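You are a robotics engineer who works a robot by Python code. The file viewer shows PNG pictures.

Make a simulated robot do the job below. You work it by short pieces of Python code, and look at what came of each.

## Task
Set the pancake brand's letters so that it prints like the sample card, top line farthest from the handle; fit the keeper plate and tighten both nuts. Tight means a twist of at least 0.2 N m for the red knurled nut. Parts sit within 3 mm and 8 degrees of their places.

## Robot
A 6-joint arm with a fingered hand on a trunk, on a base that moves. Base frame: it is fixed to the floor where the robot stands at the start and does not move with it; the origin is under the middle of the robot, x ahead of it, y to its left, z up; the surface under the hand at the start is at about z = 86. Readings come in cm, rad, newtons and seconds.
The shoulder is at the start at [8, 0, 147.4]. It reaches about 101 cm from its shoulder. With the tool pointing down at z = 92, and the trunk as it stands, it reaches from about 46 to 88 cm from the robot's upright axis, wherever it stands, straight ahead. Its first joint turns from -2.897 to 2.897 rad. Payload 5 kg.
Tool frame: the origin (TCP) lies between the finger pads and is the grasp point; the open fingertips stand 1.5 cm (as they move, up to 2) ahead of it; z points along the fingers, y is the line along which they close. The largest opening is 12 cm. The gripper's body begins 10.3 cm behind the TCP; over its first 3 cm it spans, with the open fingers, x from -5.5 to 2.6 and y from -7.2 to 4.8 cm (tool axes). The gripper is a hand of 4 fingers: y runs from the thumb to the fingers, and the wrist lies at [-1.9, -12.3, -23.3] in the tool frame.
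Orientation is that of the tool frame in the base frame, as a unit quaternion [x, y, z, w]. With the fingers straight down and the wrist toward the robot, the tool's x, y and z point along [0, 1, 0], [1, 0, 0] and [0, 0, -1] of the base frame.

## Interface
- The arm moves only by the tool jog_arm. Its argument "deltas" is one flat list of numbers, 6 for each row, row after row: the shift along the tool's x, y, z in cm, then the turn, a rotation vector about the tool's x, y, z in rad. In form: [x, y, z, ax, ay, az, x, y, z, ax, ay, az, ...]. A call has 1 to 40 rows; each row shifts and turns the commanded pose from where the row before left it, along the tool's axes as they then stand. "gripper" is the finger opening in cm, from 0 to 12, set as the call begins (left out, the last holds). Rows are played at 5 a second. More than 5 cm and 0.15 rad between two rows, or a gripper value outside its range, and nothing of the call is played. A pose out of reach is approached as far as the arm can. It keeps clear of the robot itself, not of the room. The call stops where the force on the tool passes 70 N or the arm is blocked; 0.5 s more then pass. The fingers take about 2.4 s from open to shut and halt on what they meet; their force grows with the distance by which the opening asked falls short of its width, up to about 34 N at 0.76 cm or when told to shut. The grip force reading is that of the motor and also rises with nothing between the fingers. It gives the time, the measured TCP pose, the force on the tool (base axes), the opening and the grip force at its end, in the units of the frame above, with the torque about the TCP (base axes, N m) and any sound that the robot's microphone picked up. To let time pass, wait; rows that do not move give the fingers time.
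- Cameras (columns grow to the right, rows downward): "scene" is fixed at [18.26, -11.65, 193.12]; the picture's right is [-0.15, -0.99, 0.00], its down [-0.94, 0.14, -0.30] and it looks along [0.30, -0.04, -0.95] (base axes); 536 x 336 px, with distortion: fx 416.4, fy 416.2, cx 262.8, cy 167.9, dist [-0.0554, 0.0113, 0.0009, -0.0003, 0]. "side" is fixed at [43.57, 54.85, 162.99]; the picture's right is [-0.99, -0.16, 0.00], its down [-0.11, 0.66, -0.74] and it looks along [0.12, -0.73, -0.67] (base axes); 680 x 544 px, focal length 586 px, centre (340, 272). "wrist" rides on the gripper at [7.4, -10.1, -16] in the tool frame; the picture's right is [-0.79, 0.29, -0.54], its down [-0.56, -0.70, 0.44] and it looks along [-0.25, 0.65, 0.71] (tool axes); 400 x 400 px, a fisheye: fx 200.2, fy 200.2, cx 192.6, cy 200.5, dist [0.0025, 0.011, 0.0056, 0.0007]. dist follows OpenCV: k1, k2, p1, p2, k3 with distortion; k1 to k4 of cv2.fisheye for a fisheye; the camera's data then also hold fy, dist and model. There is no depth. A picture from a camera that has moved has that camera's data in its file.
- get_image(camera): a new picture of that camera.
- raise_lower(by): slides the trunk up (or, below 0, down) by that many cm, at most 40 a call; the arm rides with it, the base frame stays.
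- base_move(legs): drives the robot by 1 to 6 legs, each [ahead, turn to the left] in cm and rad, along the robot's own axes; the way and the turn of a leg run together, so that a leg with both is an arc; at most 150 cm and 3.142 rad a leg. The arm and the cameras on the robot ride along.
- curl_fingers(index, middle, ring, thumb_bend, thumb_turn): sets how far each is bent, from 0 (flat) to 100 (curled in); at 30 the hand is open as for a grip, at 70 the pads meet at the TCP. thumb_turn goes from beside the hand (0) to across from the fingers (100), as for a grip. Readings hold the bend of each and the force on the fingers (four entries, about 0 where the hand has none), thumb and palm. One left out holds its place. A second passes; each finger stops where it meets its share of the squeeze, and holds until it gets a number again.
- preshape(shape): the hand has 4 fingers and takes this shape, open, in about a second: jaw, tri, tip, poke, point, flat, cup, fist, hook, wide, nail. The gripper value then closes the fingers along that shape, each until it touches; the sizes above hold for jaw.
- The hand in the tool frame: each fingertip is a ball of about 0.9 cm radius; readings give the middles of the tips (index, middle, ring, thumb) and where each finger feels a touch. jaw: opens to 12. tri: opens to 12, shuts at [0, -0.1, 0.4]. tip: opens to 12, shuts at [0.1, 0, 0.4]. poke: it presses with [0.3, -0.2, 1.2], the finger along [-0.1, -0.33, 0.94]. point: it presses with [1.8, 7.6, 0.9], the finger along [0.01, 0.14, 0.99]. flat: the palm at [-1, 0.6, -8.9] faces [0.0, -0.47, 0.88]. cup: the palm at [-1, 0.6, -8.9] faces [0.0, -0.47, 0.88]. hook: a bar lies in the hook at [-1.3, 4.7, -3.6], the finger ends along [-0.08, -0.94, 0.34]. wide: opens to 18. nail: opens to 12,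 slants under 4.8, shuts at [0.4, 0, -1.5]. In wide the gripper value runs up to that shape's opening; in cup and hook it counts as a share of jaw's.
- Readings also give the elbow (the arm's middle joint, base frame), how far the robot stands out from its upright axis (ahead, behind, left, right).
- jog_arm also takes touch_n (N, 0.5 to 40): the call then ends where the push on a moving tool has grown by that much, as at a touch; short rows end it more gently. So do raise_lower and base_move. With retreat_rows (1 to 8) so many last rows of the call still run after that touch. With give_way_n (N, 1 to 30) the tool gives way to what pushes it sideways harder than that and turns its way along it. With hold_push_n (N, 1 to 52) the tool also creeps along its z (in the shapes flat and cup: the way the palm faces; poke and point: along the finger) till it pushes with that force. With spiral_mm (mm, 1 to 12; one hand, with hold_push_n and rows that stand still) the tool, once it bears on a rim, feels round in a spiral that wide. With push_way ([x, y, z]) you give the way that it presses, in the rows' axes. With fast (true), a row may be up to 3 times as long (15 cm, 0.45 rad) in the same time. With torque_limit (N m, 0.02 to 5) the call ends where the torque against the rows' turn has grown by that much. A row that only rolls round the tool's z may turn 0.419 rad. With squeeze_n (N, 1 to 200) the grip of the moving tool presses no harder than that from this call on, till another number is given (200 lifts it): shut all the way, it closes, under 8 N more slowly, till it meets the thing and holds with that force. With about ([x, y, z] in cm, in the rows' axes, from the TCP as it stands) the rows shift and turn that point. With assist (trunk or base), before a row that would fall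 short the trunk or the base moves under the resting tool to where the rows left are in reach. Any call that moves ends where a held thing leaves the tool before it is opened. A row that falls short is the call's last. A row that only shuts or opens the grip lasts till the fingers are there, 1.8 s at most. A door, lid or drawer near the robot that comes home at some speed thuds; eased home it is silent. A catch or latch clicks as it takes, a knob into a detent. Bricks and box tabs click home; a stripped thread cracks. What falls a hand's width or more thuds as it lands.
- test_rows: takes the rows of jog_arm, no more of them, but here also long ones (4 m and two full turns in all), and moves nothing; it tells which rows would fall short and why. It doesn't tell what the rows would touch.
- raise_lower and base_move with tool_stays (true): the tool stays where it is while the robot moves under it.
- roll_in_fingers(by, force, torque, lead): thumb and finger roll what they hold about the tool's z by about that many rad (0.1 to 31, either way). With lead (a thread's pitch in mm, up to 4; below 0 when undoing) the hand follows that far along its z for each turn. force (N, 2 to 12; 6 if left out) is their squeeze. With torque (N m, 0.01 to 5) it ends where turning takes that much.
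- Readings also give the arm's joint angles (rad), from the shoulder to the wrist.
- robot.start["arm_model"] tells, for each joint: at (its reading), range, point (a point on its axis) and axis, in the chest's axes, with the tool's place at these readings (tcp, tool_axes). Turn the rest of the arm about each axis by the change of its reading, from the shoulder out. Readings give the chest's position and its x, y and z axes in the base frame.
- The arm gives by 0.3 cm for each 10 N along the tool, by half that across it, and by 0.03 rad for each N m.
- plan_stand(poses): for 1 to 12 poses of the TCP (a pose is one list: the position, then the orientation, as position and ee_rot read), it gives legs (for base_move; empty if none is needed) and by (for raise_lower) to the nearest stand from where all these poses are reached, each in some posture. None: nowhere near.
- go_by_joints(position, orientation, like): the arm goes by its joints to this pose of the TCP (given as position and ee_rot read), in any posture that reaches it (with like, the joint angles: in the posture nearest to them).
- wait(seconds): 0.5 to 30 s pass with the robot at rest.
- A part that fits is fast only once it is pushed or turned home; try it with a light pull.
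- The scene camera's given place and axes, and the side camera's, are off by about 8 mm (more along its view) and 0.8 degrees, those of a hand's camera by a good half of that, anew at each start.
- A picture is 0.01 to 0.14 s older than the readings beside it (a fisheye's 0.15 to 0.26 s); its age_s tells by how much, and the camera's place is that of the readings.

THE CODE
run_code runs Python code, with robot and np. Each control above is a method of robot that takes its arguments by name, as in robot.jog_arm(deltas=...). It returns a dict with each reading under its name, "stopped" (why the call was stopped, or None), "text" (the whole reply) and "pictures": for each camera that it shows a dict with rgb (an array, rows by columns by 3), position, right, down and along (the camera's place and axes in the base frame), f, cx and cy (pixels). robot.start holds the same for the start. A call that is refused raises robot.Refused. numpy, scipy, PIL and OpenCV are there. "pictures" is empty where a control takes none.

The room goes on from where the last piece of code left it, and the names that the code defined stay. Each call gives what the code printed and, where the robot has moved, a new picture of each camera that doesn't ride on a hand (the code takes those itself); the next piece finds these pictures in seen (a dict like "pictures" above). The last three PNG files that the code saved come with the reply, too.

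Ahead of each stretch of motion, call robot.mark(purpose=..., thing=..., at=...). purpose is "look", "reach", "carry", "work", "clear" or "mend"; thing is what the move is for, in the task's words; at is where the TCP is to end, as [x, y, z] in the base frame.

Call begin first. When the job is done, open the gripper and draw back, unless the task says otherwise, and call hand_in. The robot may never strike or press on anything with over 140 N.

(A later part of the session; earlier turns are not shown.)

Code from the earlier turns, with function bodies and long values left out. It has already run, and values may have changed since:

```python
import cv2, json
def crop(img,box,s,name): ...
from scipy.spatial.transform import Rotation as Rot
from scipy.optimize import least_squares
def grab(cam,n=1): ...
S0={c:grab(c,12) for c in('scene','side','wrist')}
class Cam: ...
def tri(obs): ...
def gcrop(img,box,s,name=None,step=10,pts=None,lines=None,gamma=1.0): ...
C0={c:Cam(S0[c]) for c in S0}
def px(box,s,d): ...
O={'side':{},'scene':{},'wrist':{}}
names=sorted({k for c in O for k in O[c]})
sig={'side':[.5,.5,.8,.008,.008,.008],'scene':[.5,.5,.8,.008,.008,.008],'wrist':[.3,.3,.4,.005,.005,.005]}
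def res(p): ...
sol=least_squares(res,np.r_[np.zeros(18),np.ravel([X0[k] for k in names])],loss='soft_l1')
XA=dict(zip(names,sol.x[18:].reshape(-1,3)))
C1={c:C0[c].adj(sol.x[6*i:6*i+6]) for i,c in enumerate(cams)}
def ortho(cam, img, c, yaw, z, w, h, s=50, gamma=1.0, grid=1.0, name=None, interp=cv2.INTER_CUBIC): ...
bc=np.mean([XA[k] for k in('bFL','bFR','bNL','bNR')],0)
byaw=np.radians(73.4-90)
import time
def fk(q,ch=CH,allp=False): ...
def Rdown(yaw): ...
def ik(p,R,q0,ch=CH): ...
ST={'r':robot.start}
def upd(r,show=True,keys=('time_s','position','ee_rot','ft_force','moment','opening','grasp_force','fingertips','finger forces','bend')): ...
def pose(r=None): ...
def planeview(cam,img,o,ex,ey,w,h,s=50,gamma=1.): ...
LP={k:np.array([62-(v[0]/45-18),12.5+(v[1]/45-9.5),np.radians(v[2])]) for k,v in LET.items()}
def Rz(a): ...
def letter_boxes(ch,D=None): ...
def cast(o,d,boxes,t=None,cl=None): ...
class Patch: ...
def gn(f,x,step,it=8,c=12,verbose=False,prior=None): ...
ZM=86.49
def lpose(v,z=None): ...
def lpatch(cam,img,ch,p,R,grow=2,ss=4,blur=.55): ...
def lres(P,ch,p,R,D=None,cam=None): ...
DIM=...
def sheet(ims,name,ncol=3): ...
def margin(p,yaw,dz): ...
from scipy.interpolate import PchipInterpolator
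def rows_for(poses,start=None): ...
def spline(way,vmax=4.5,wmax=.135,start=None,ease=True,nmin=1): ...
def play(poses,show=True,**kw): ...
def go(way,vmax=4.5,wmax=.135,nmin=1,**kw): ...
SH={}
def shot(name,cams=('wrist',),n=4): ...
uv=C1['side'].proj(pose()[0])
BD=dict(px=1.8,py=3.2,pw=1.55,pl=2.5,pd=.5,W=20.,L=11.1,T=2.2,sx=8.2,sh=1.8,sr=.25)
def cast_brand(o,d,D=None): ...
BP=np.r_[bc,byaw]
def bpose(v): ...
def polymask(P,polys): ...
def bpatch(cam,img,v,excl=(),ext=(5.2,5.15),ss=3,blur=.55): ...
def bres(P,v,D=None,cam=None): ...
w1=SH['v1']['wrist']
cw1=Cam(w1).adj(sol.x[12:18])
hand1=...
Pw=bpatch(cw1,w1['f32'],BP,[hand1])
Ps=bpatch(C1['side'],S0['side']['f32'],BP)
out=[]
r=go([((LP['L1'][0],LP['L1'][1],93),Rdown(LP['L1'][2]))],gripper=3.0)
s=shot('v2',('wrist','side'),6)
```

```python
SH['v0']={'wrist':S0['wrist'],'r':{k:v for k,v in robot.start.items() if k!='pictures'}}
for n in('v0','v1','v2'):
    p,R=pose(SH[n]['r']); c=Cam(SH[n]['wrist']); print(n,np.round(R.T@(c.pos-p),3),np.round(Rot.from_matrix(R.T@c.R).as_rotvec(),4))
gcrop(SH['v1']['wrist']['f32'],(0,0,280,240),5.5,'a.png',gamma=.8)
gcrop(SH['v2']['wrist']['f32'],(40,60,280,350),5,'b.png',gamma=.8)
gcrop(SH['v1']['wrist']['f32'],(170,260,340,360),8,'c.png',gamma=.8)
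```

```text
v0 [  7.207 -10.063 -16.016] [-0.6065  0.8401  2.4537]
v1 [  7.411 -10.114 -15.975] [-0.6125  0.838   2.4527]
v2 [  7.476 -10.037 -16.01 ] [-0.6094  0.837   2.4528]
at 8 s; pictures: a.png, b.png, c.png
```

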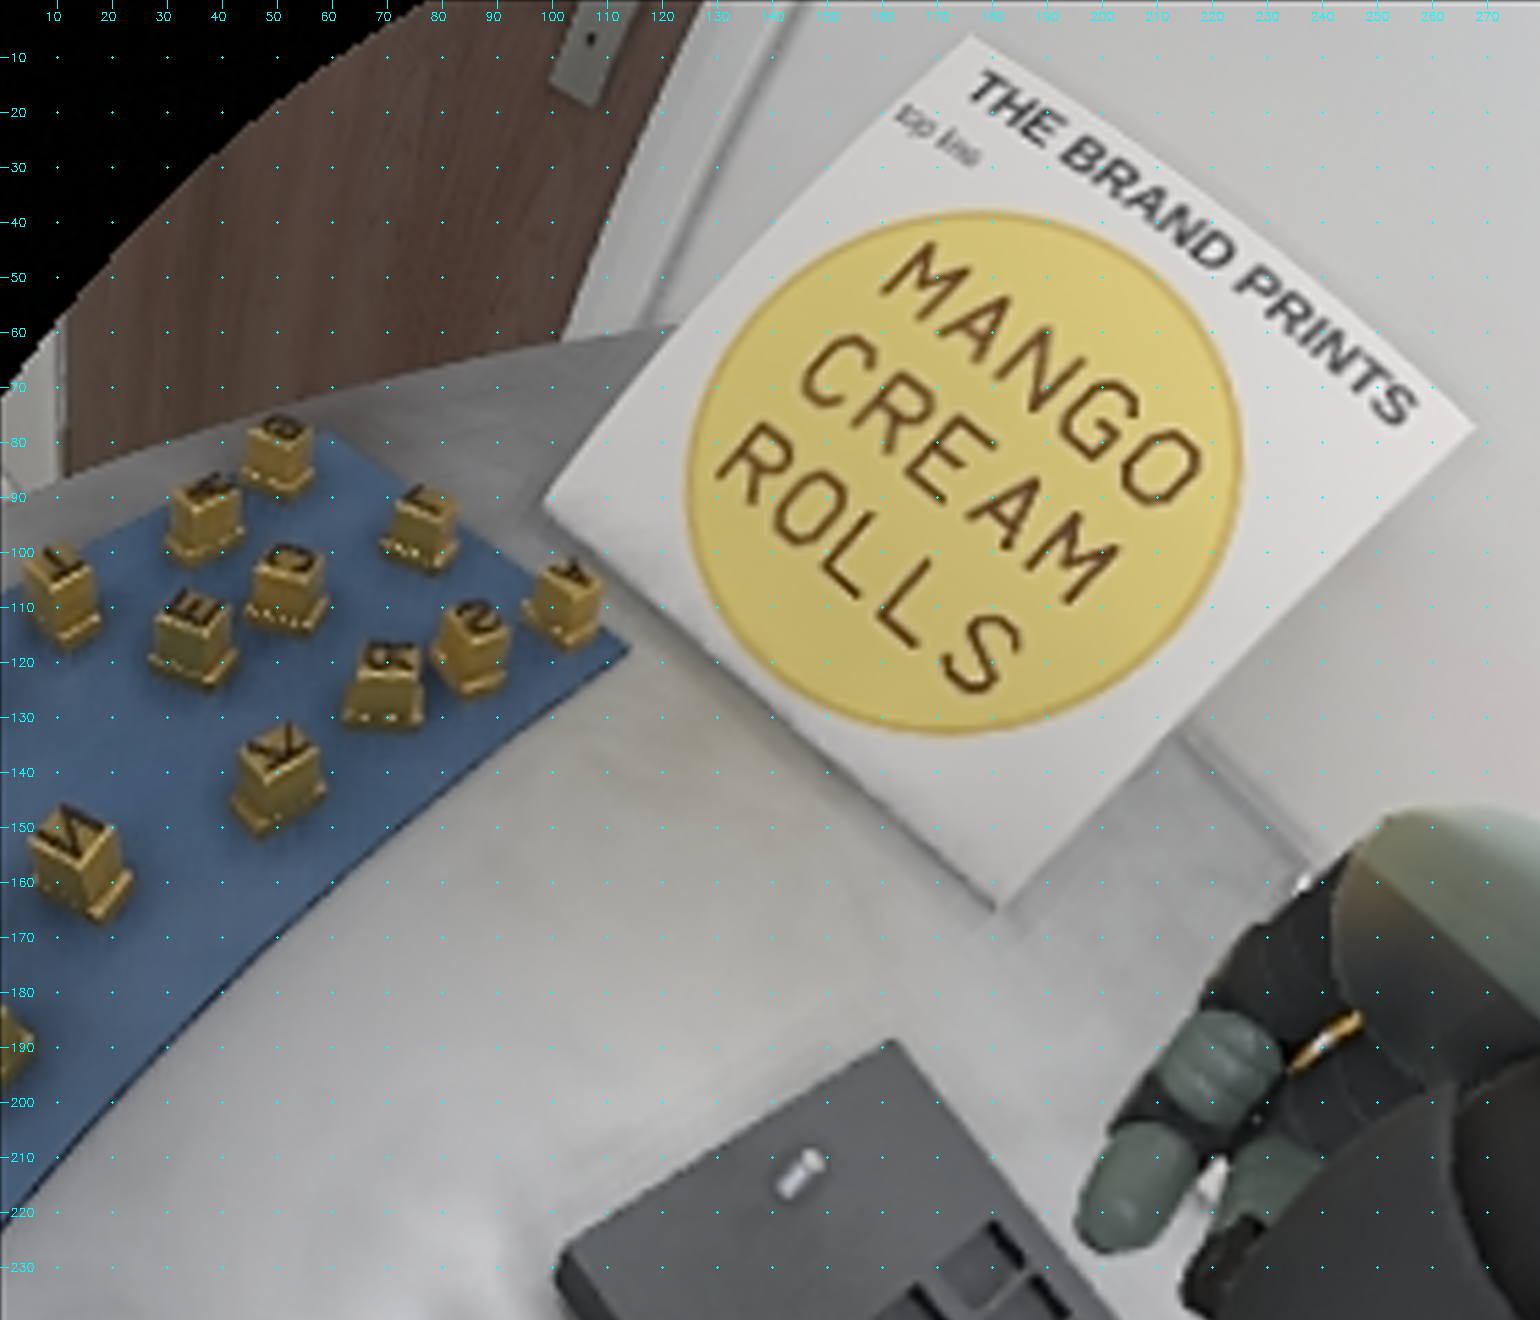

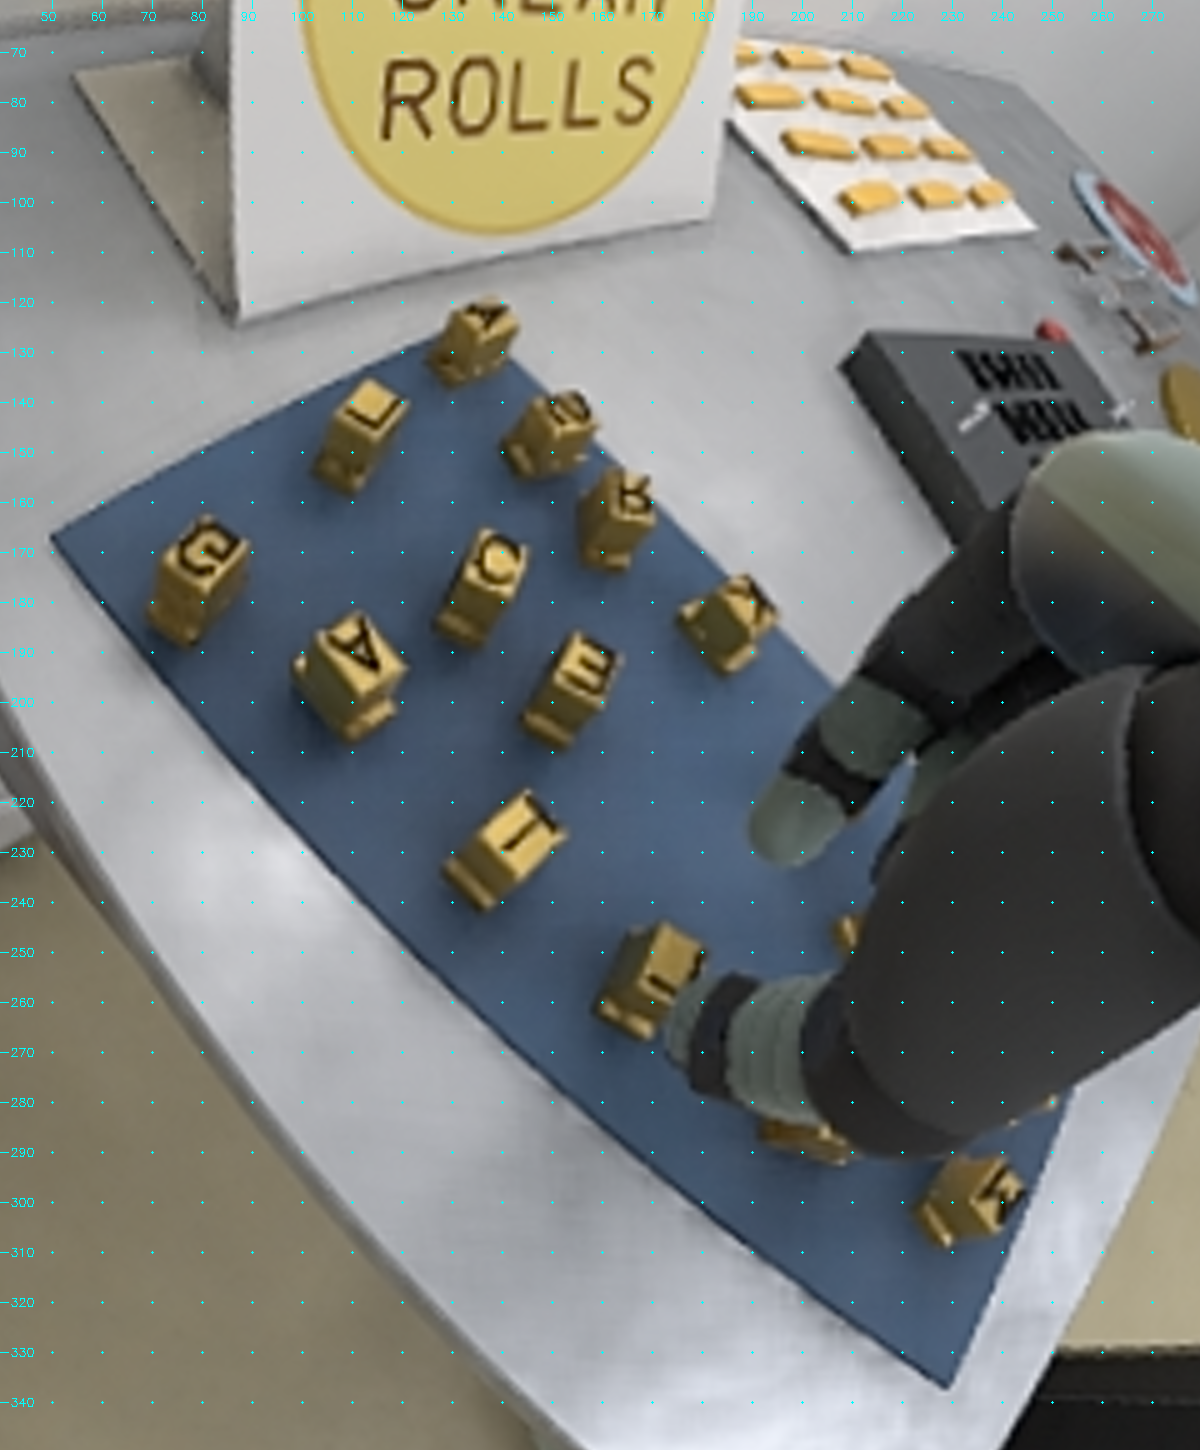

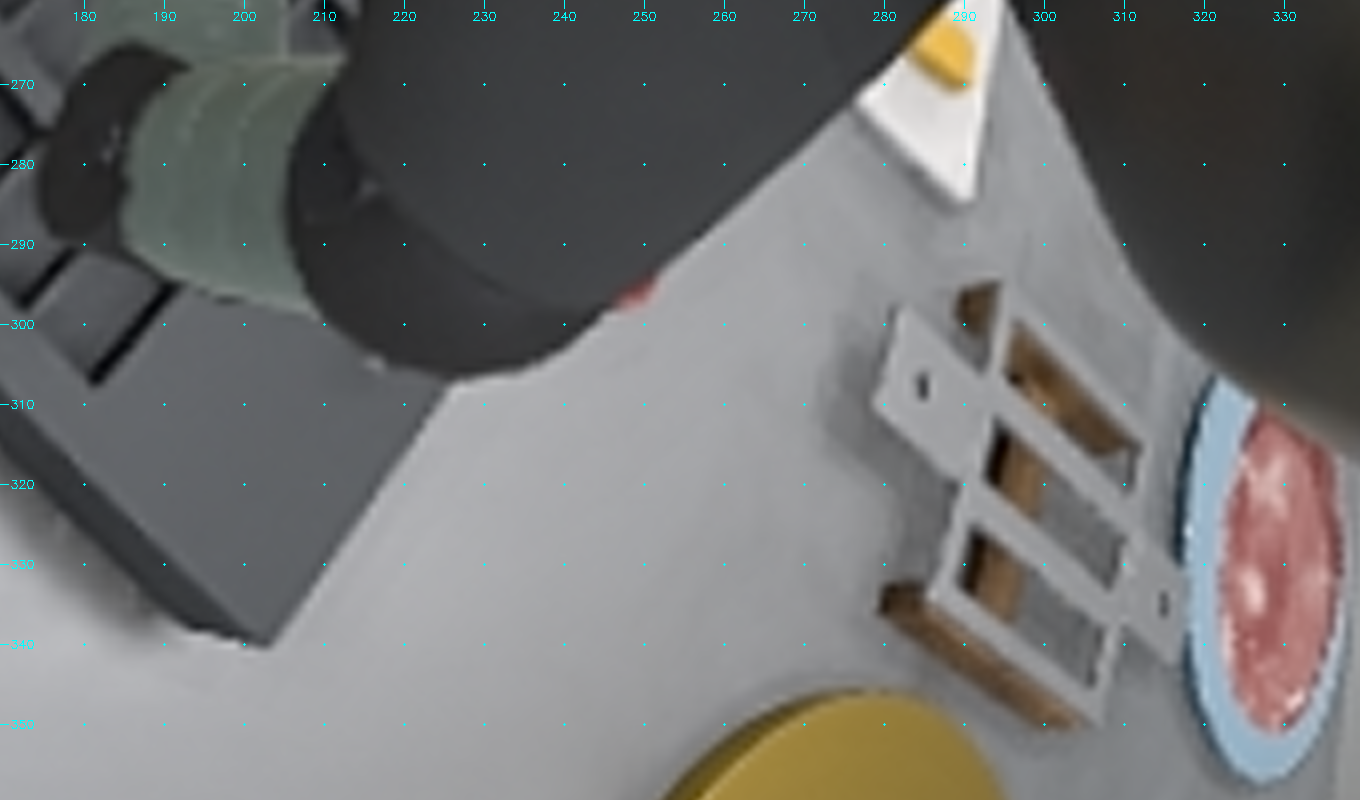

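```python
OBS={'side':dict(O['side']),'scene':dict(O['scene']),'v0':dict(O['wrist']),'v1':{},'v2':{}}
OBS['v1'].update(px((0,0),5.5,dict(cTL=(970,34),cTR=(1477,427),cBL=(543,501),cBR=(996,907),mFR=(631,650),bFL=(892,1038),bNL=(563,1249),sL=(813,1160))))
OBS['v1'].update(px((170,260),8,dict(bNR=(270,648),kL=(923,385),kR=(1164,603),tNR=(971,199))))
OBS['v2'].update(px((40,60),5,dict(cBL=(241,318),cBR=(712,216),mFL=(51,536),mNL=(948,1389),bFL=(868,331),tNL=(856,249),tNR=(1038,229))))
del OBS['v0']['sL']
IMG={'side':S0['side'],'scene':S0['scene'],'v0':S0['wrist'],'v1':SH['v1']['wrist'],'v2':SH['v2']['wrist']}
handA=[(190,212),(186,226),(193,236),(203,236),(206,252),(184,251),(176,255),(170,266),(176,280),(192,286),(210,293),(260,290),(300,200),(240,150),(205,195)]
LOBS={v:{} for v in IMG}
VIS={'side':[k for k in LP if k not in('A1','S')],'scene':[k for k in LP if k!='A1'],'v1':['N','K','E','C','R1','S','A2'],'v2':['G','A2','C','E','T','L1','L2','R1','M2']}
CAMS={'side':C1['side'],'scene':C1['scene'],**{v:Cam(IMG[v]).adj(sol.x[12:18]) for v in('v0','v1','v2')}}
def fit_letter(cam,img,k,v0,z=None,excl=(),it=8,passes=2):
    v=np.array(v0,float)
    for i in range(passes):
        P=lpatch(cam,img,k[0],*lpose(v,z),grow=3 if i<passes-1 else 2)
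        for q in excl: P.mask&=~polymask(P,[q])
        v,e,sd=gn(lambda x:lres(P,k[0],*lpose(x,z)),v,[.04,.04,.04],it=it)
    return v,e,P
def measure_letters():
    for v in VIS:
        for k in VIS[v]:
            x,e,P=fit_letter(CAMS[v],IMG[v]['f32'],k,LP[k],excl=[handA] if v=='v2' else ())
            LOBS[v][k]=(CAMS[v].proj(np.array([x[0],x[1],ZM+1.5])),x[2],e,x)
BOBS={}
def measure_brand():
    for v,ex in(('side',[]),('v0',[]),('v1',[hand1])):
        P=bpatch(CAMS[v],IMG[v]['f32'],BP,ex); x,e,sd=gn(lambda x:bres(P,x),BP,[.04,.04,.04,.005],it=12,c=6)
        p,R=bpose(x); loc=np.array([[-3.6,3.2,0],[-3.6,-3.2,0],[3.6,-3.2,0],[3.6,3.2,0] if v!='v1' else [-1.8,0,0]])
        BOBS[v]=(loc,CAMS[v].proj(loc@R.T+p)); print(v,np.round(x,3),round(e,1))
BD.update(pw=1.5,pl=2.5,pd=.62)
HE=sol.x[12:18].copy(); DS={'side':sol.x[:6].copy(),'scene':sol.x[6:12].copy()}
def BA(sp=.02,sr=.0007):
    global HE,ZM,BP
    wv=[v for v in IMG if v not in('side','scene')]; lk=list(LP)
    def unpack(p):
        i=0
        def take(n):
            nonlocal i; i+=n; return p[i-n:i]
        he=take(6);ds={'side':take(6),'scene':take(6)};dw={v:take(6) for v in wv};X=dict(zip(names,take(3*len(names)).reshape(-1,3)));L=dict(zip(lk,take(2*len(lk)).reshape(-1,2)));zm=take(1)[0];b=take(4)
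        cs={c:C0[c].adj(ds[c]) for c in ds}; cs.update({v:base[v].adj(dw[v]).adj(he) for v in wv})
        return he,ds,dw,X,L,zm,b,cs
    base={v:Cam(IMG[v]) for v in wv}
    def f(p):
        he,ds,dw,X,L,zm,b,cs=unpack(p); r=[he/np.array(sig['wrist'])]+[ds[c]/np.array(sig[c]) for c in ds]+[dw[v]/np.r_[[sp]*3,[sr]*3] for v in wv]
        for v in IMG:
            if OBS.get(v): ks=list(OBS[v]); r.append(((cs[v].proj(np.array([X[k] for k in ks]))-np.array([OBS[v][k] for k in ks]))/.4).ravel())
            if LOBS.get(v): ks=list(LOBS[v]); r.append(((cs[v].proj(np.array([[*L[k],zm+1.5] for k in ks]))-np.array([LOBS[v][k][0] for k in ks]))/(.25 if v=='scene' else .15)).ravel())
            if v in BOBS: pp,R=bpose(b); r.append(((cs[v].proj(BOBS[v][0]@R.T+pp)-BOBS[v][1])/.15).ravel())
        for grp in (['bFL','bFR','bNR','bNL'],['mFL','mFR','mNL','mNR'],['n1','n2'],['kL','kR'],['tFL','tFR','tNL','tNR'],['sL','sR'],['cBL','cBR']):
            z=np.array([X[k][2] for k in grp]); r.append((z-z.mean())/.03)
        r.append([(X['mFL'][2]-zm)/.08,(X['bFL'][2]-b[2])/.03]); r.append(np.ravel([(L[k]-LP[k][:2])/3 for k in lk]))
        return np.concatenate(r)
    p0=np.r_[HE,DS['side'],DS['scene'],np.zeros(6*len(wv)),np.ravel([XA[k] for k in names]),np.ravel([LP[k][:2] for k in lk]),ZM,BP]
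    s=least_squares(f,p0,loss='soft_l1',x_scale='jac',max_nfev=40); he,ds,dw,X,L,zm,b,cs=unpack(s.x)
    HE=he.copy();DS.update(ds);XA.update(X);ZM=zm;BP=b.copy();CAMS.update(cs)
    for k in lk: LP[k][:2]=L[k]
    cov=np.linalg.inv(s.jac.T@s.jac)
    print('cost',round(s.cost,1),'n',len(s.fun)-len(s.x),'HE',np.round(he,4),'sd',np.round(np.sqrt(np.diag(cov))[:6],4),'ZM',round(zm,3),'BP',np.round(b,3))
    print({c:np.round(ds[c],3) for c in ds}); print({v:np.round(dw[v],4) for v in wv})
t0=time.time()
measure_letters();measure_brand();BA();measure_letters();measure_brand();BA();BA(.1,.003);print(time.time()-t0)
for k in LP: print(k,np.round(LP[k][:2],2),[(v,np.round(LOBS[v][k][3][:2]-LP[k][:2],2).tolist(),round(np.degrees(LOBS[v][k][1]),1)) for v in LOBS if k in LOBS[v]])
```

```text
side [ 63.034 -18.549  88.652  -0.29 ] 3.3
v0 [ 62.986 -18.565  88.603  -0.29 ] 3.2
v1 [ 62.731 -18.661  88.85   -0.292] 4.6
cost 52.9 n 225 HE [ 0.153  -0.2652  0.2309 -0.0039 -0.0055 -0.0067] sd [0.197  0.1725 0.2581 0.0018 0.0014 0.0012] ZM 86.893 BP [ 63.096 -18.678  88.666  -0.289]
{'side': array([-0.084,  0.107, -0.352, -0.   ,  0.005,  0.002]), 'scene': array([ 0.313, -0.128,  1.639, -0.005,  0.004,  0.004])}
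{'v0': array([ 0.0022,  0.0006, -0.0017,  0.    ,  0.0001,  0.    ]), 'v1': array([-0.0081,  0.0025,  0.0091, -0.0002, -0.0005, -0.0002]), 'v2': array([ 0.0062, -0.004 , -0.0064,  0.0001,  0.0002,  0.0001])}
side [ 63.118 -18.718  88.633  -0.289] 3.4
v0 [ 63.093 -18.677  88.666  -0.289] 3.1
v1 [ 63.078 -18.668  88.704  -0.288] 4.6
cost 35.4 n 225 HE [ 0.1624 -0.2869  0.2161 -0.0036 -0.0051 -0.007 ] sd [0.1976 0.1724 0.2584 0.0018 0.0013 0.0012] ZM 86.941 BP [ 63.117 -18.681  88.708  -0.288]
{'side': array([-0.116,  0.117, -0.319,  0.   ,  0.006,  0.001]), 'scene': array([ 0.368, -0.059,  1.657, -0.004,  0.003,  0.004])}
{'v0': array([ 0.0005, -0.0009, -0.0018,  0.0001, -0.    ,  0.    ]), 'v1': array([-0.0061,  0.0038,  0.009 , -0.0002, -0.0003, -0.0004]), 'v2': array([ 0.0062, -0.0039, -0.0062,  0.0001,  0.0003,  0.0002])}
cost 33.7 n 225 HE [ 0.171  -0.2458  0.1875 -0.0036 -0.0052 -0.0063] sd [0.2205 0.1983 0.2782 0.0027 0.0025 0.0028] ZM 86.937 BP [ 63.067 -18.67   88.696  -0.288]
{'side': array([-0.018,  0.12 , -0.329, -0.   ,  0.005,  0.002]), 'scene': array([ 0.34 , -0.026,  1.62 , -0.004,  0.004,  0.004])}
{'v0': array([-0.0016,  0.0016, -0.0209, -0.    , -0.0002, -0.0006]), 'v1': array([-0.0093, -0.0219,  0.0319, -0.001 , -0.0018, -0.001 ]), 'v2': array([ 0.0285, -0.0013,  0.0007, -0.0001,  0.0004,  0.0001])}
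59.50384855270386
A1 [77.43  7.08] []
S [73.06  7.36] [('scene', [0.04, 0.01], np.float64(-103.1)), ('v1', [0.07, 0.01], np.float64(-101.4))]
R1 [69.77  7.67] [('side', [0.04, -0.0], np.float64(136.8)), ('scene', [0.03, 0.03], np.float64(139.1)), ('v1', [0.04, -0.0], np.float64(139.2)), ('v2', [0.07, -0.01], np.float64(135.6))]
K [65.16  7.01] [('side', [0.04, -0.03], np.float64(-2.7)), ('scene', [0.05, 0.03], np.float64(-1.4)), ('v1', [0.07, 0.04], np.float64(-2.6))]
N [59.47  8.5 ] [('side', [0.04, 0.01], np.float64(-75.0)), ('scene', [0.03, 0.01], np.float64(-74.7)), ('v1', [0.04, -0.01], np.float64(-72.8))]
B [54.61  6.28] [('side', [0.03, -0.01], np.float64(7.9)), ('scene', [0.07, -0.0], np.float64(8.1))]
O1 [49.6   7.81] [('side', [0.03, -0.01], np.float64(0.4)), ('scene', [0.09, 0.02], np.float64(0.2))]
R2 [49.32 10.82] [('side', [0.03, -0.0], np.float64(-58.7)), ('scene', [0.06, -0.02], np.float64(-57.0))]
M1 [55.56 10.28] [('side', [0.04, -0.01], np.float64(62.7)), ('scene', [0.03, 0.03], np.float64(62.2))]
M2 [48.78 14.89] [('side', [0.03, -0.01], np.float64(78.0)), ('scene', [0.08, 0.02], np.float64(77.2)), ('v2', [0.04, -0.01], np.float64(79.7))]
O2 [53.96 16.37] [('side', [0.04, -0.0], np.float64(25.1)), ('scene', [0.04, 0.01], np.float64(26.6))]
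L1 [59.85 16.96] [('side', [0.04, 0.0], np.float64(-72.7)), ('scene', [0.04, -0.01], np.float64(-74.4)), ('v2', [0.05, -0.01], np.float64(-71.1))]
T [64.42 17.52] [('side', [0.05, -0.01], np.float64(-88.2)), ('scene', [0.1, 0.05], np.float64(-87.2)), ('v2', [0.04, -0.0], np.float64(-88.9))]
A2 [69.98 17.72] [('side', [0.05, 0.0], np.float64(180.0)), ('scene', [0.06, 0.06], np.float64(181.6)), ('v1', [0.06, 0.04], np.float64(184.3)), ('v2', [0.05, -0.01], np.float64(179.6))]
G [74.09 19.28] [('side', [0.06, 0.0], np.float64(108.7)), ('scene', [-0.0, 0.06], np.float64(109.2)), ('v2', [0.04, -0.01], np.float64(108.6))]
L2 [75.71 12.9 ] [('side', [0.05, -0.0], np.float64(-69.2)), ('scene', [0.07, -0.01], np.float64(-70.7)), ('v2', [0.04, 0.01], np.float64(-69.3))]
C [70.09 13.02] [('side', [0.05, -0.01], np.float64(119.0)), ('scene', [0.02, 0.01], np.float64(118.9)), ('v1', [0.05, -0.0], np.float64(119.4)), ('v2', [0.05, 0.01], np.float64(119.2))]
E [66.49 13.02] [('side', [0.03, 0.0], np.float64(-68.2)), ('scene', [0.03, -0.06], np.float64(-67.1)), ('v1', [0.11, 0.07], np.float64(-68.6)), ('v2', [0.04, -0.0], np.float64(-67.1))]
at 8 s; pictures: none, as the robot has not moved
```

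```python
print({k:np.round(XA[k],2).tolist() for k in names})
def wcam(p): return Cam(p).adj(HE)
def circ(cam,X,r,n=40):
    d=X-cam.pos;D=np.linalg.norm(d);d/=D;a=np.cross(d,[0.3,0.2,1]);a/=np.linalg.norm(a);b=np.cross(d,a);t=np.linspace(0,2*np.pi,n)
    return cam.proj(X+r*(np.outer(np.cos(t),a)+np.outer(np.sin(t),b)))
TCAM=(np.array([7.37,-10.07,-16.0]),Rot.from_rotvec([-0.6095,0.8384,2.4531]).as_matrix())
def toolpose(w):
    c=Cam(w);R=c.R@TCAM[1].T;return c.pos-R@TCAM[0],R
ims=[]
for n in('v0','v1','v2'):
    p,R=toolpose(SH[n]['wrist']); print(n,np.round(p-pose(SH[n]['r'])[0],3)); tips=np.array(SH[n]['r']['fingertips'])@R.T+p; c=wcam(SH[n]['wrist'])
    for i in(0,3):
        uv=c.proj(tips[i]).astype(int); ims.append(gcrop(SH[n]['wrist']['f32'],(uv[0]-20,uv[1]-20,uv[0]+20,uv[1]+20),10,lines=[circ(c,tips[i],.9)],gamma=.7))
for n,im in(('v0',S0['side']),('v1',SH['v1']['side'])):
    p,R=toolpose(SH[n]['wrist']); tips=np.array(SH[n]['r']['fingertips'])@R.T+p; c=CAMS['side']
    for i in(0,3):
        uv=c.proj(tips[i]).astype(int); ims.append(gcrop(im['f32'],(uv[0]-12,uv[1]-12,uv[0]+13,uv[1]+13),16,lines=[circ(c,tips[i],.9)],gamma=.7))
sheet(ims,'a.png',4)
```

```text
{'bFL': [71.21, -10.7, 88.69], 'bFR': [65.53, -29.72, 88.68], 'bNL': [60.5, -7.58, 88.68], 'bNR': [54.88, -26.69, 88.67], 'cBL': [81.99, 12.82, 86.84], 'cBR': [80.48, -11.01, 86.85], 'cTL': [93.96, 12.01, 107.52], 'cTR': [92.36, -11.79, 107.47], 'kL': [67.13, -44.34, 88.15], 'kR': [65.15, -60.58, 88.15], 'mFL': [77.84, 21.39, 86.58], 'mFR': [78.99, 4.92, 86.57], 'mNL': [45.18, 19.2, 86.56], 'mNR': [46.21, 2.87, 86.57], 'n1': [66.38, -33.33, 87.16], 'n2': [42.97, -31.87, 87.15], 'sL': [65.4, -10.84, 90.44], 'sR': [60.72, -26.45, 90.44], 'tFL': [96.02, -21.1, 86.95], 'tFR': [93.68, -48.69, 86.95], 'tNL':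 [76.41, -19.44, 86.95], 'tNR': [74.01, -47.01, 86.96]}
v0 [ 0.02  -0.118  0.003]
v1 [-0.044 -0.003 -0.006]
v2 [0.104 0.011 0.003]
at 8 s; pictures: a.png
```

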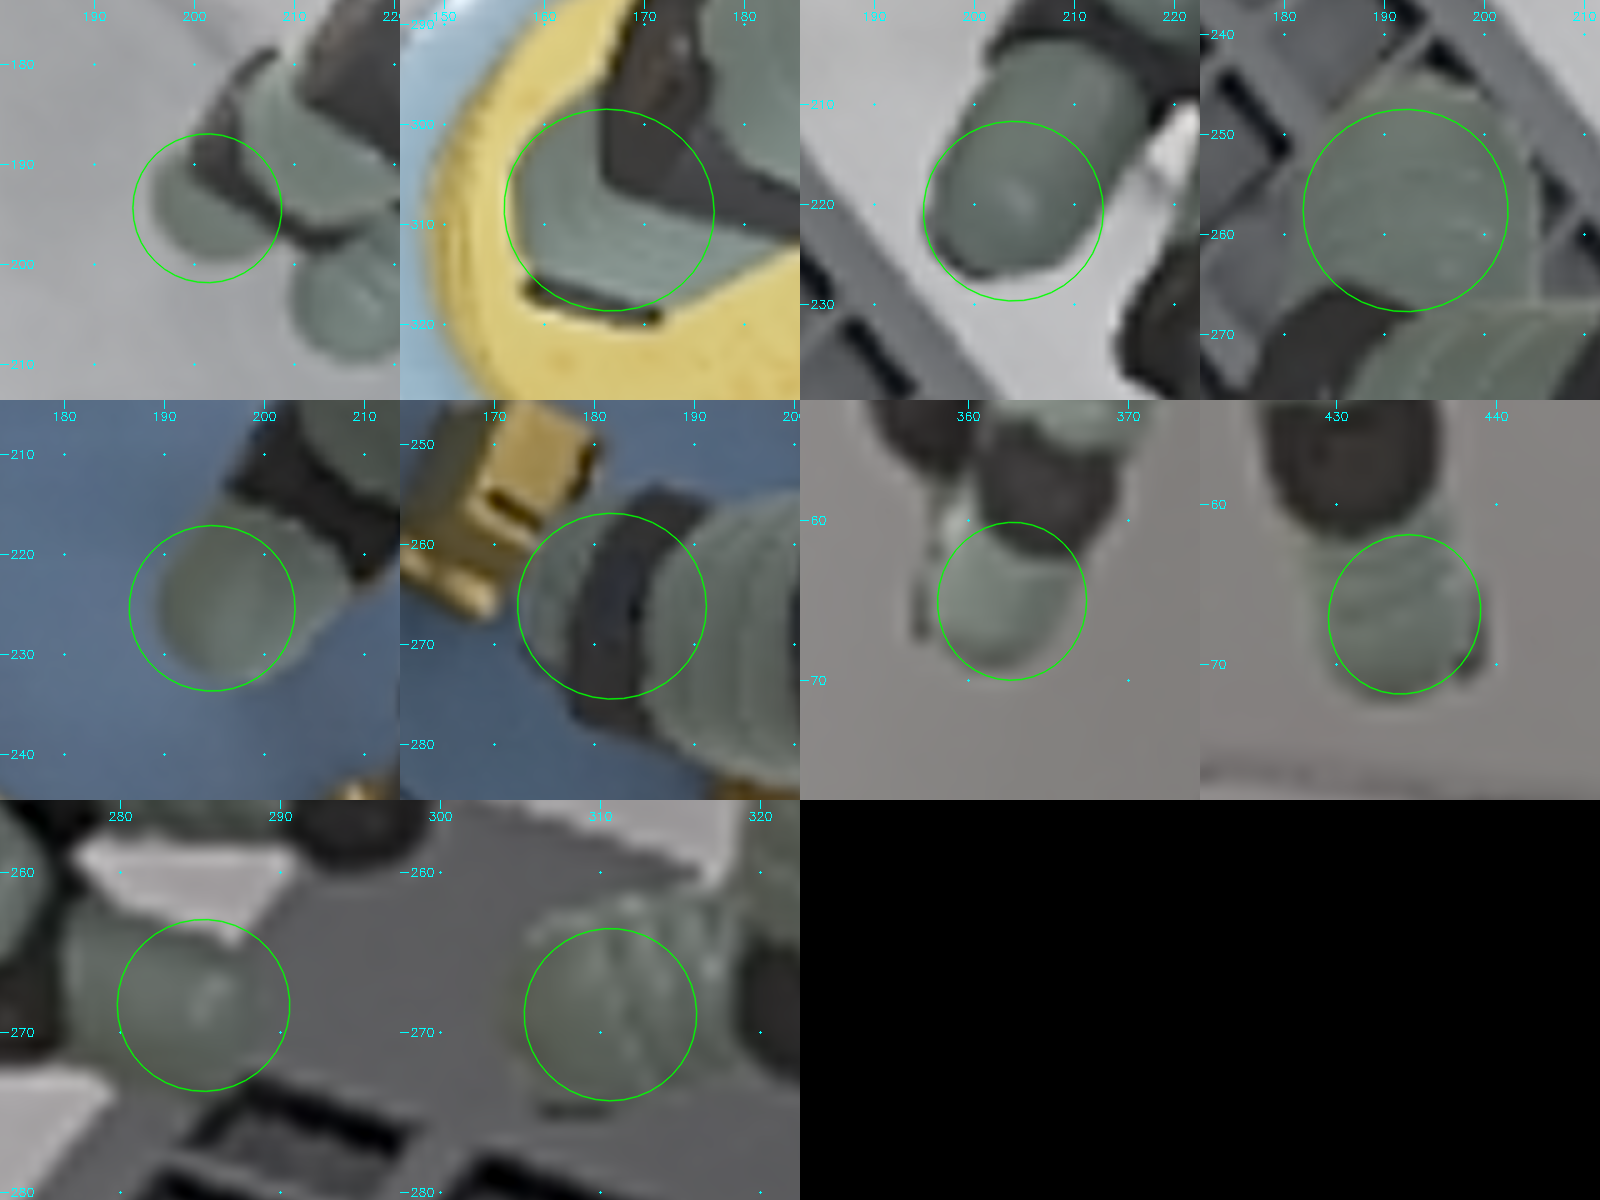

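```python
use=[('side',k) for k in ['N','B','M1','M2','O2','L1','T','A2','G','L2','C','E','K']]+[('v1',k) for k in['N','K','E','C','R1']]+[('v2',k) for k in['G','A2','C','E','T','L2']]
for v in('v0','v1','v2'): CAMS[v]=wcam(IMG[v])
LV={}
for v,k in use: LV[v,k]=fit_letter(CAMS[v],IMG[v]['f32'],k,LP[k])
for grp in('side','v1','v2'):
    keys=list(DIM)
    x,e,sd=gn(lambda x:np.concatenate([lres(LV[v,k][2],k[0],*lpose(LV[v,k][0],x[-1]),dict(zip(keys,x))) for v,k in use if v==grp]),[DIM[k] for k in keys]+[ZM],[.04]*(len(keys)+1),it=8)
    print(grp,{k:round(float(v),3) for k,v in zip(keys+['z'],x)},round(e,1))
ims=[]
for v,k in[('v1','N'),('v1','K'),('v1','E'),('v1','C'),('v2','A2'),('v2','G'),('v2','T'),('v2','K'),('v2','M2')]:
    uv=CAMS[v].proj([*LP[k][:2],ZM+1]).astype(int); p,R=lpose(LP[k],86.57)
    ims.append(gcrop(IMG[v]['f32'],(uv[0]-17,uv[1]-17,uv[0]+17,uv[1]+17),14,gamma=.55,step=0,pts=CAMS[v].proj(np.array([[x,y,0] for x in(-.7,.7) for y in(-1.2,1.2)])@R.T+p)))
sheet(ims,'a.png',3)
```

```text
side {'w': 1.366, 'l': 1.723, 'H': 2.411, 'lf': 2.357, 'hf': 0.73, 'g': 0.216, 'gw': 0.924, 'gh': 1.277, 'sw': 0.133, 'z': 86.602} 8.9
v1 {'w': 1.474, 'l': 1.786, 'H': 2.082, 'lf': 2.337, 'hf': 0.442, 'g': 0.303, 'gw': 0.826, 'gh': 1.215, 'sw': 0.184, 'z': 86.902} 9.1
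v2 {'w': 1.355, 'l': 1.719, 'H': 2.735, 'lf': 2.286, 'hf': 1.024, 'g': 0.215, 'gw': 0.913, 'gh': 1.262, 'sw': 0.165, 'z': 86.277} 9.6
at 8 s; pictures: a.png
```

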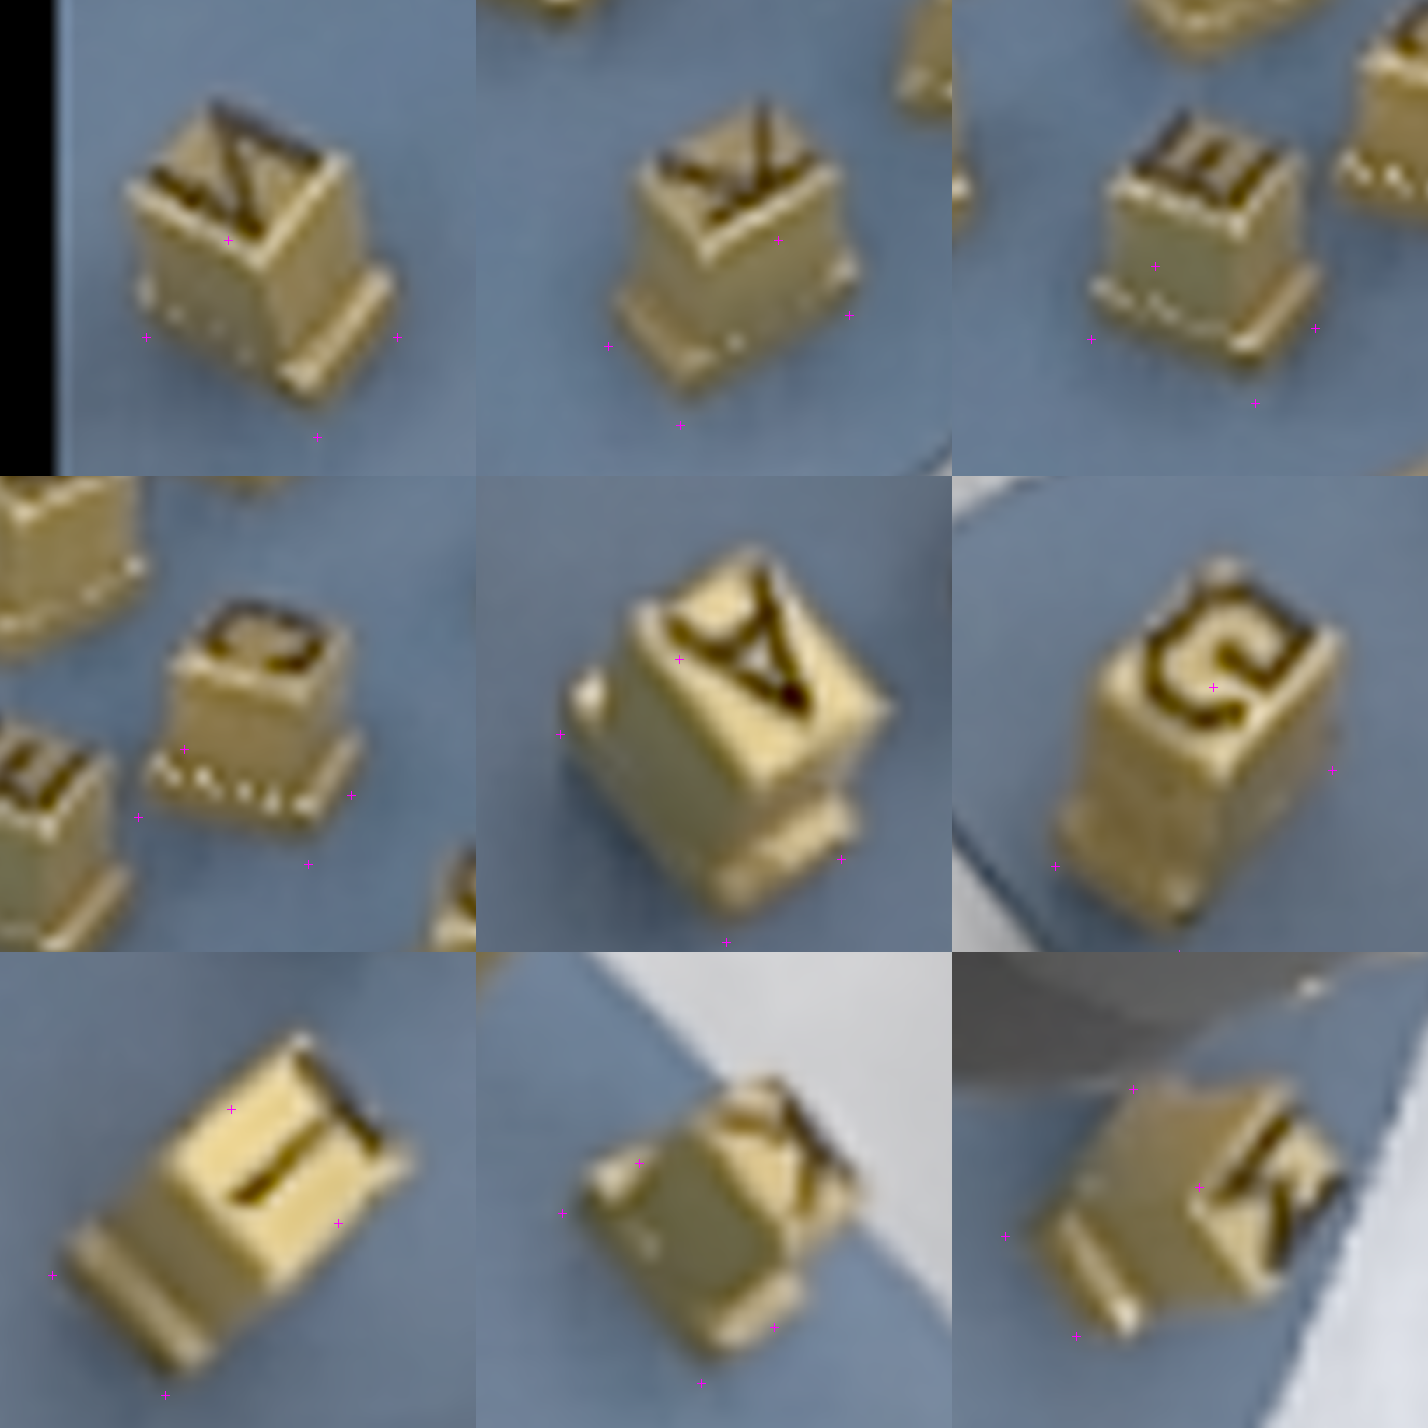

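```python
DIM.update(w=1.38,l=1.74,H=2.08,lf=2.38,hf=.42,g=.22,gw=.92,gh=1.275,sw=.145); ZM=86.92; ZTOP=ZM+DIM['H']
for k in LP:
    a=[LOBS[v][k][1] for v in('side','v2') if k in LOBS[v]]
    if a: LP[k][2]=np.mean(a)
    LP[k][0]+=.04
def truepose(): 
    return toolpose(grab('wrist',1))
def offs():
    p,R=truepose(); return ST['cmd'][0]-p
GRIP=np.array([.11,-.02,.45])
def grasp_pose(k,cross=0,below=.25):
    R=Rdown(LP[k][2]+cross*np.pi/2); return np.array([LP[k][0],LP[k][1],ZTOP-below])-R@GRIP,R
x,e,P=fit_letter(CAMS['v2'],IMG['v2']['f32'],'L1',LP['L1'],excl=[handA]); print(x,LP['L1'])
p,R=grasp_pose('L1'); o=offs(); print(p,o)
robot.mark(purpose='reach',thing='letter L',at=list(p))
r=go([(p+o,R)],vmax=1.5,touch_n=6)
print(truepose()[0]-p)
s=shot('g1a'); c=wcam(s['wrist'])
gcrop(s['wrist']['f32'],(150,200,230,290),12,'a.png',gamma=.7)
```

```text
[59.8768445  16.98992874 -1.24351243] [59.88934122 16.9624494  -1.25546704]
[59.79096744 16.90932126 89.2       ] [-0.04061831  0.00891174  0.19687966]
stopped: None
{'time_s': 10.2, 'position': [59.82, 17.0, 89.42], 'ee_rot': [0.988, 0.155, -0.001, 0.001], 'ft_force': [0.3, 0.5, 0.7], 'moment': [0.0, -0.02, -0.02], 'opening': 2.91, 'grasp_force': 0.0, 'fingertips': [[0.21, 2.46, 0.49], [-1.07, -0.37, -5.61], [-3.37, -0.78, -6.5], [0.01, -2.5, 0.41]], 'finger forces': [0.0, 0.0, 0.0, 0.0, 0.0, 0.0], 'bend': [59.0, 93.0, 95.0, 60.0, 100.0]}
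{"joints allow a turn about the tool's z of": [0.524, -4.189]}
err [0.07  0.082 0.023] [-0.0023  0.0017 -0.0041] rows 3
[-0.05453117  0.00699313  0.15054326]
at 10 s; pictures: scene, side, a.png
```

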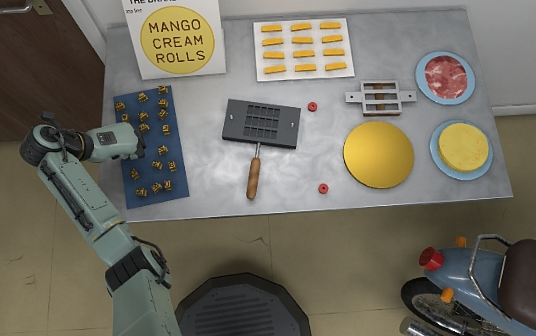

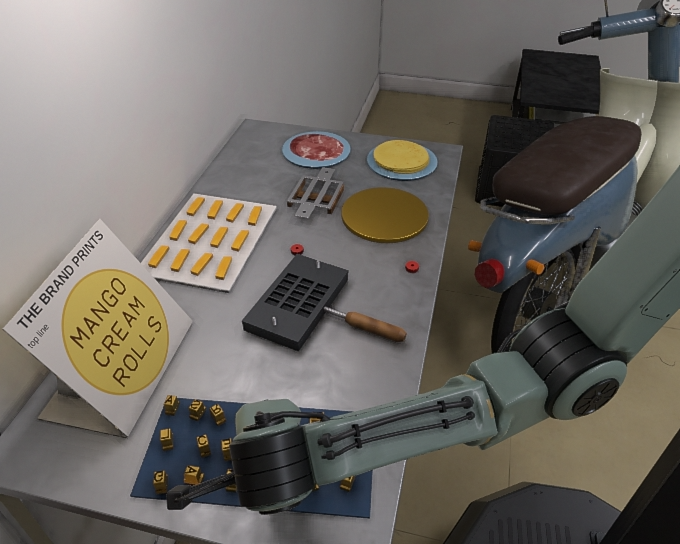

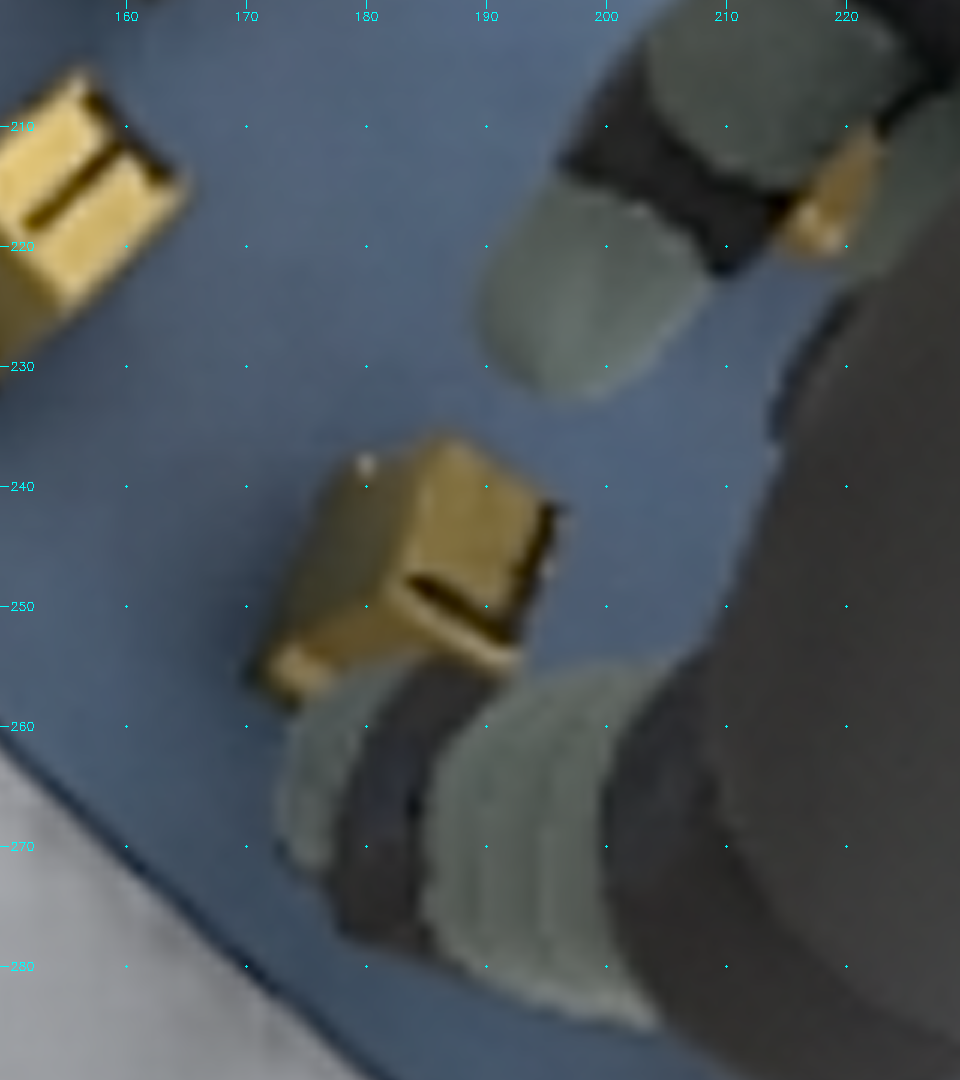

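```python
r=play([ST['cmd']],gripper=0,squeeze_n=7)
print(r['text'])
s=shot('g1b'); c=wcam(s['wrist']); print(toolpose(s['wrist'])[0])
gcrop(s['wrist']['f32'],(150,200,230,290),12,'a.png',gamma=.7)
```

```text
stopped: None
{'time_s': 11.7, 'position': [59.84, 16.99, 89.46], 'ee_rot': [0.988, 0.155, 0.0, 0.001], 'ft_force': [-0.6, -0.3, 0.5], 'moment': [0.0, 0.04, -0.04], 'opening': 1.45, 'grasp_force': 6.9, 'fingertips': [[0.23, 1.62, 0.48], [-1.12, -0.43, -6.33], [-3.34, -0.9, -7.11], [-0.05, -1.65, 0.38]], 'finger forces': [5.9, 0.0, 0.0, 0.0, 5.9, 0.0], 'bend': [64.0, 97.0, 98.0, 65.0, 100.0]}
{'mean force': [0.1, -0.04, 0.17], 'touch': [[0.15, 1.0, 0.58], None, None, [-0.04, -0.82, 0.36]], "joints allow a turn about the tool's z of": [0.524, -4.189]}
err [0.09  0.072 0.063] [-0.002  -0.0003 -0.0041] rows 1
time_s: 11.7
position: [59.84, 16.99, 89.46]
ee_rot: [0.988, 0.155, 0.0, 0.001]
ft_force: [-0.6, -0.3, 0.5]
mean force: [0.1, -0.04, 0.17]
moment: [0.0, 0.04, -0.04]
opening: 1.45
grasp_force: 6.9
shape: tip
bend: [64.0, 97.0, 98.0, 65.0, 100.0]
finger forces: [5.9, 0.0, 0.0, 0.0, 5.9, 0.0]
fingertips: [[0.23, 1.62, 0.48], [-1.12, -0.43, -6.33], [-3.34, -0.9, -7.11], [-0.05, -1.65, 0.38]]
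touch: [[0.15, 1.0, 0.58], -, -, [-0.04, -0.82, 0.36]]
joint angles: [-0.548, 0.414, 0.0, 1.3, -0.651, -1.827, 1.672]
elbow: [25.09, 10.26, 111.53]
joints allow a turn about the tool's z of: [0.524, -4.189]
trunk travel left (down, up): [-75.3, 8.7]
robot x, y, heading: [0.27, 0.62, 0.001]
stands out: [65.0, 29.6, 34.7, 33.8]
chest position: [0.04, -0.0, 147.36]
chest axes: [[1.0, 0.0, 0.0], [0.0, 1.0, -0.0001], [0.0, 0.0001, 1.0]]
[59.75096073 16.90534953 89.39770079]
at 12 s; pictures: scene, side, a.png
```

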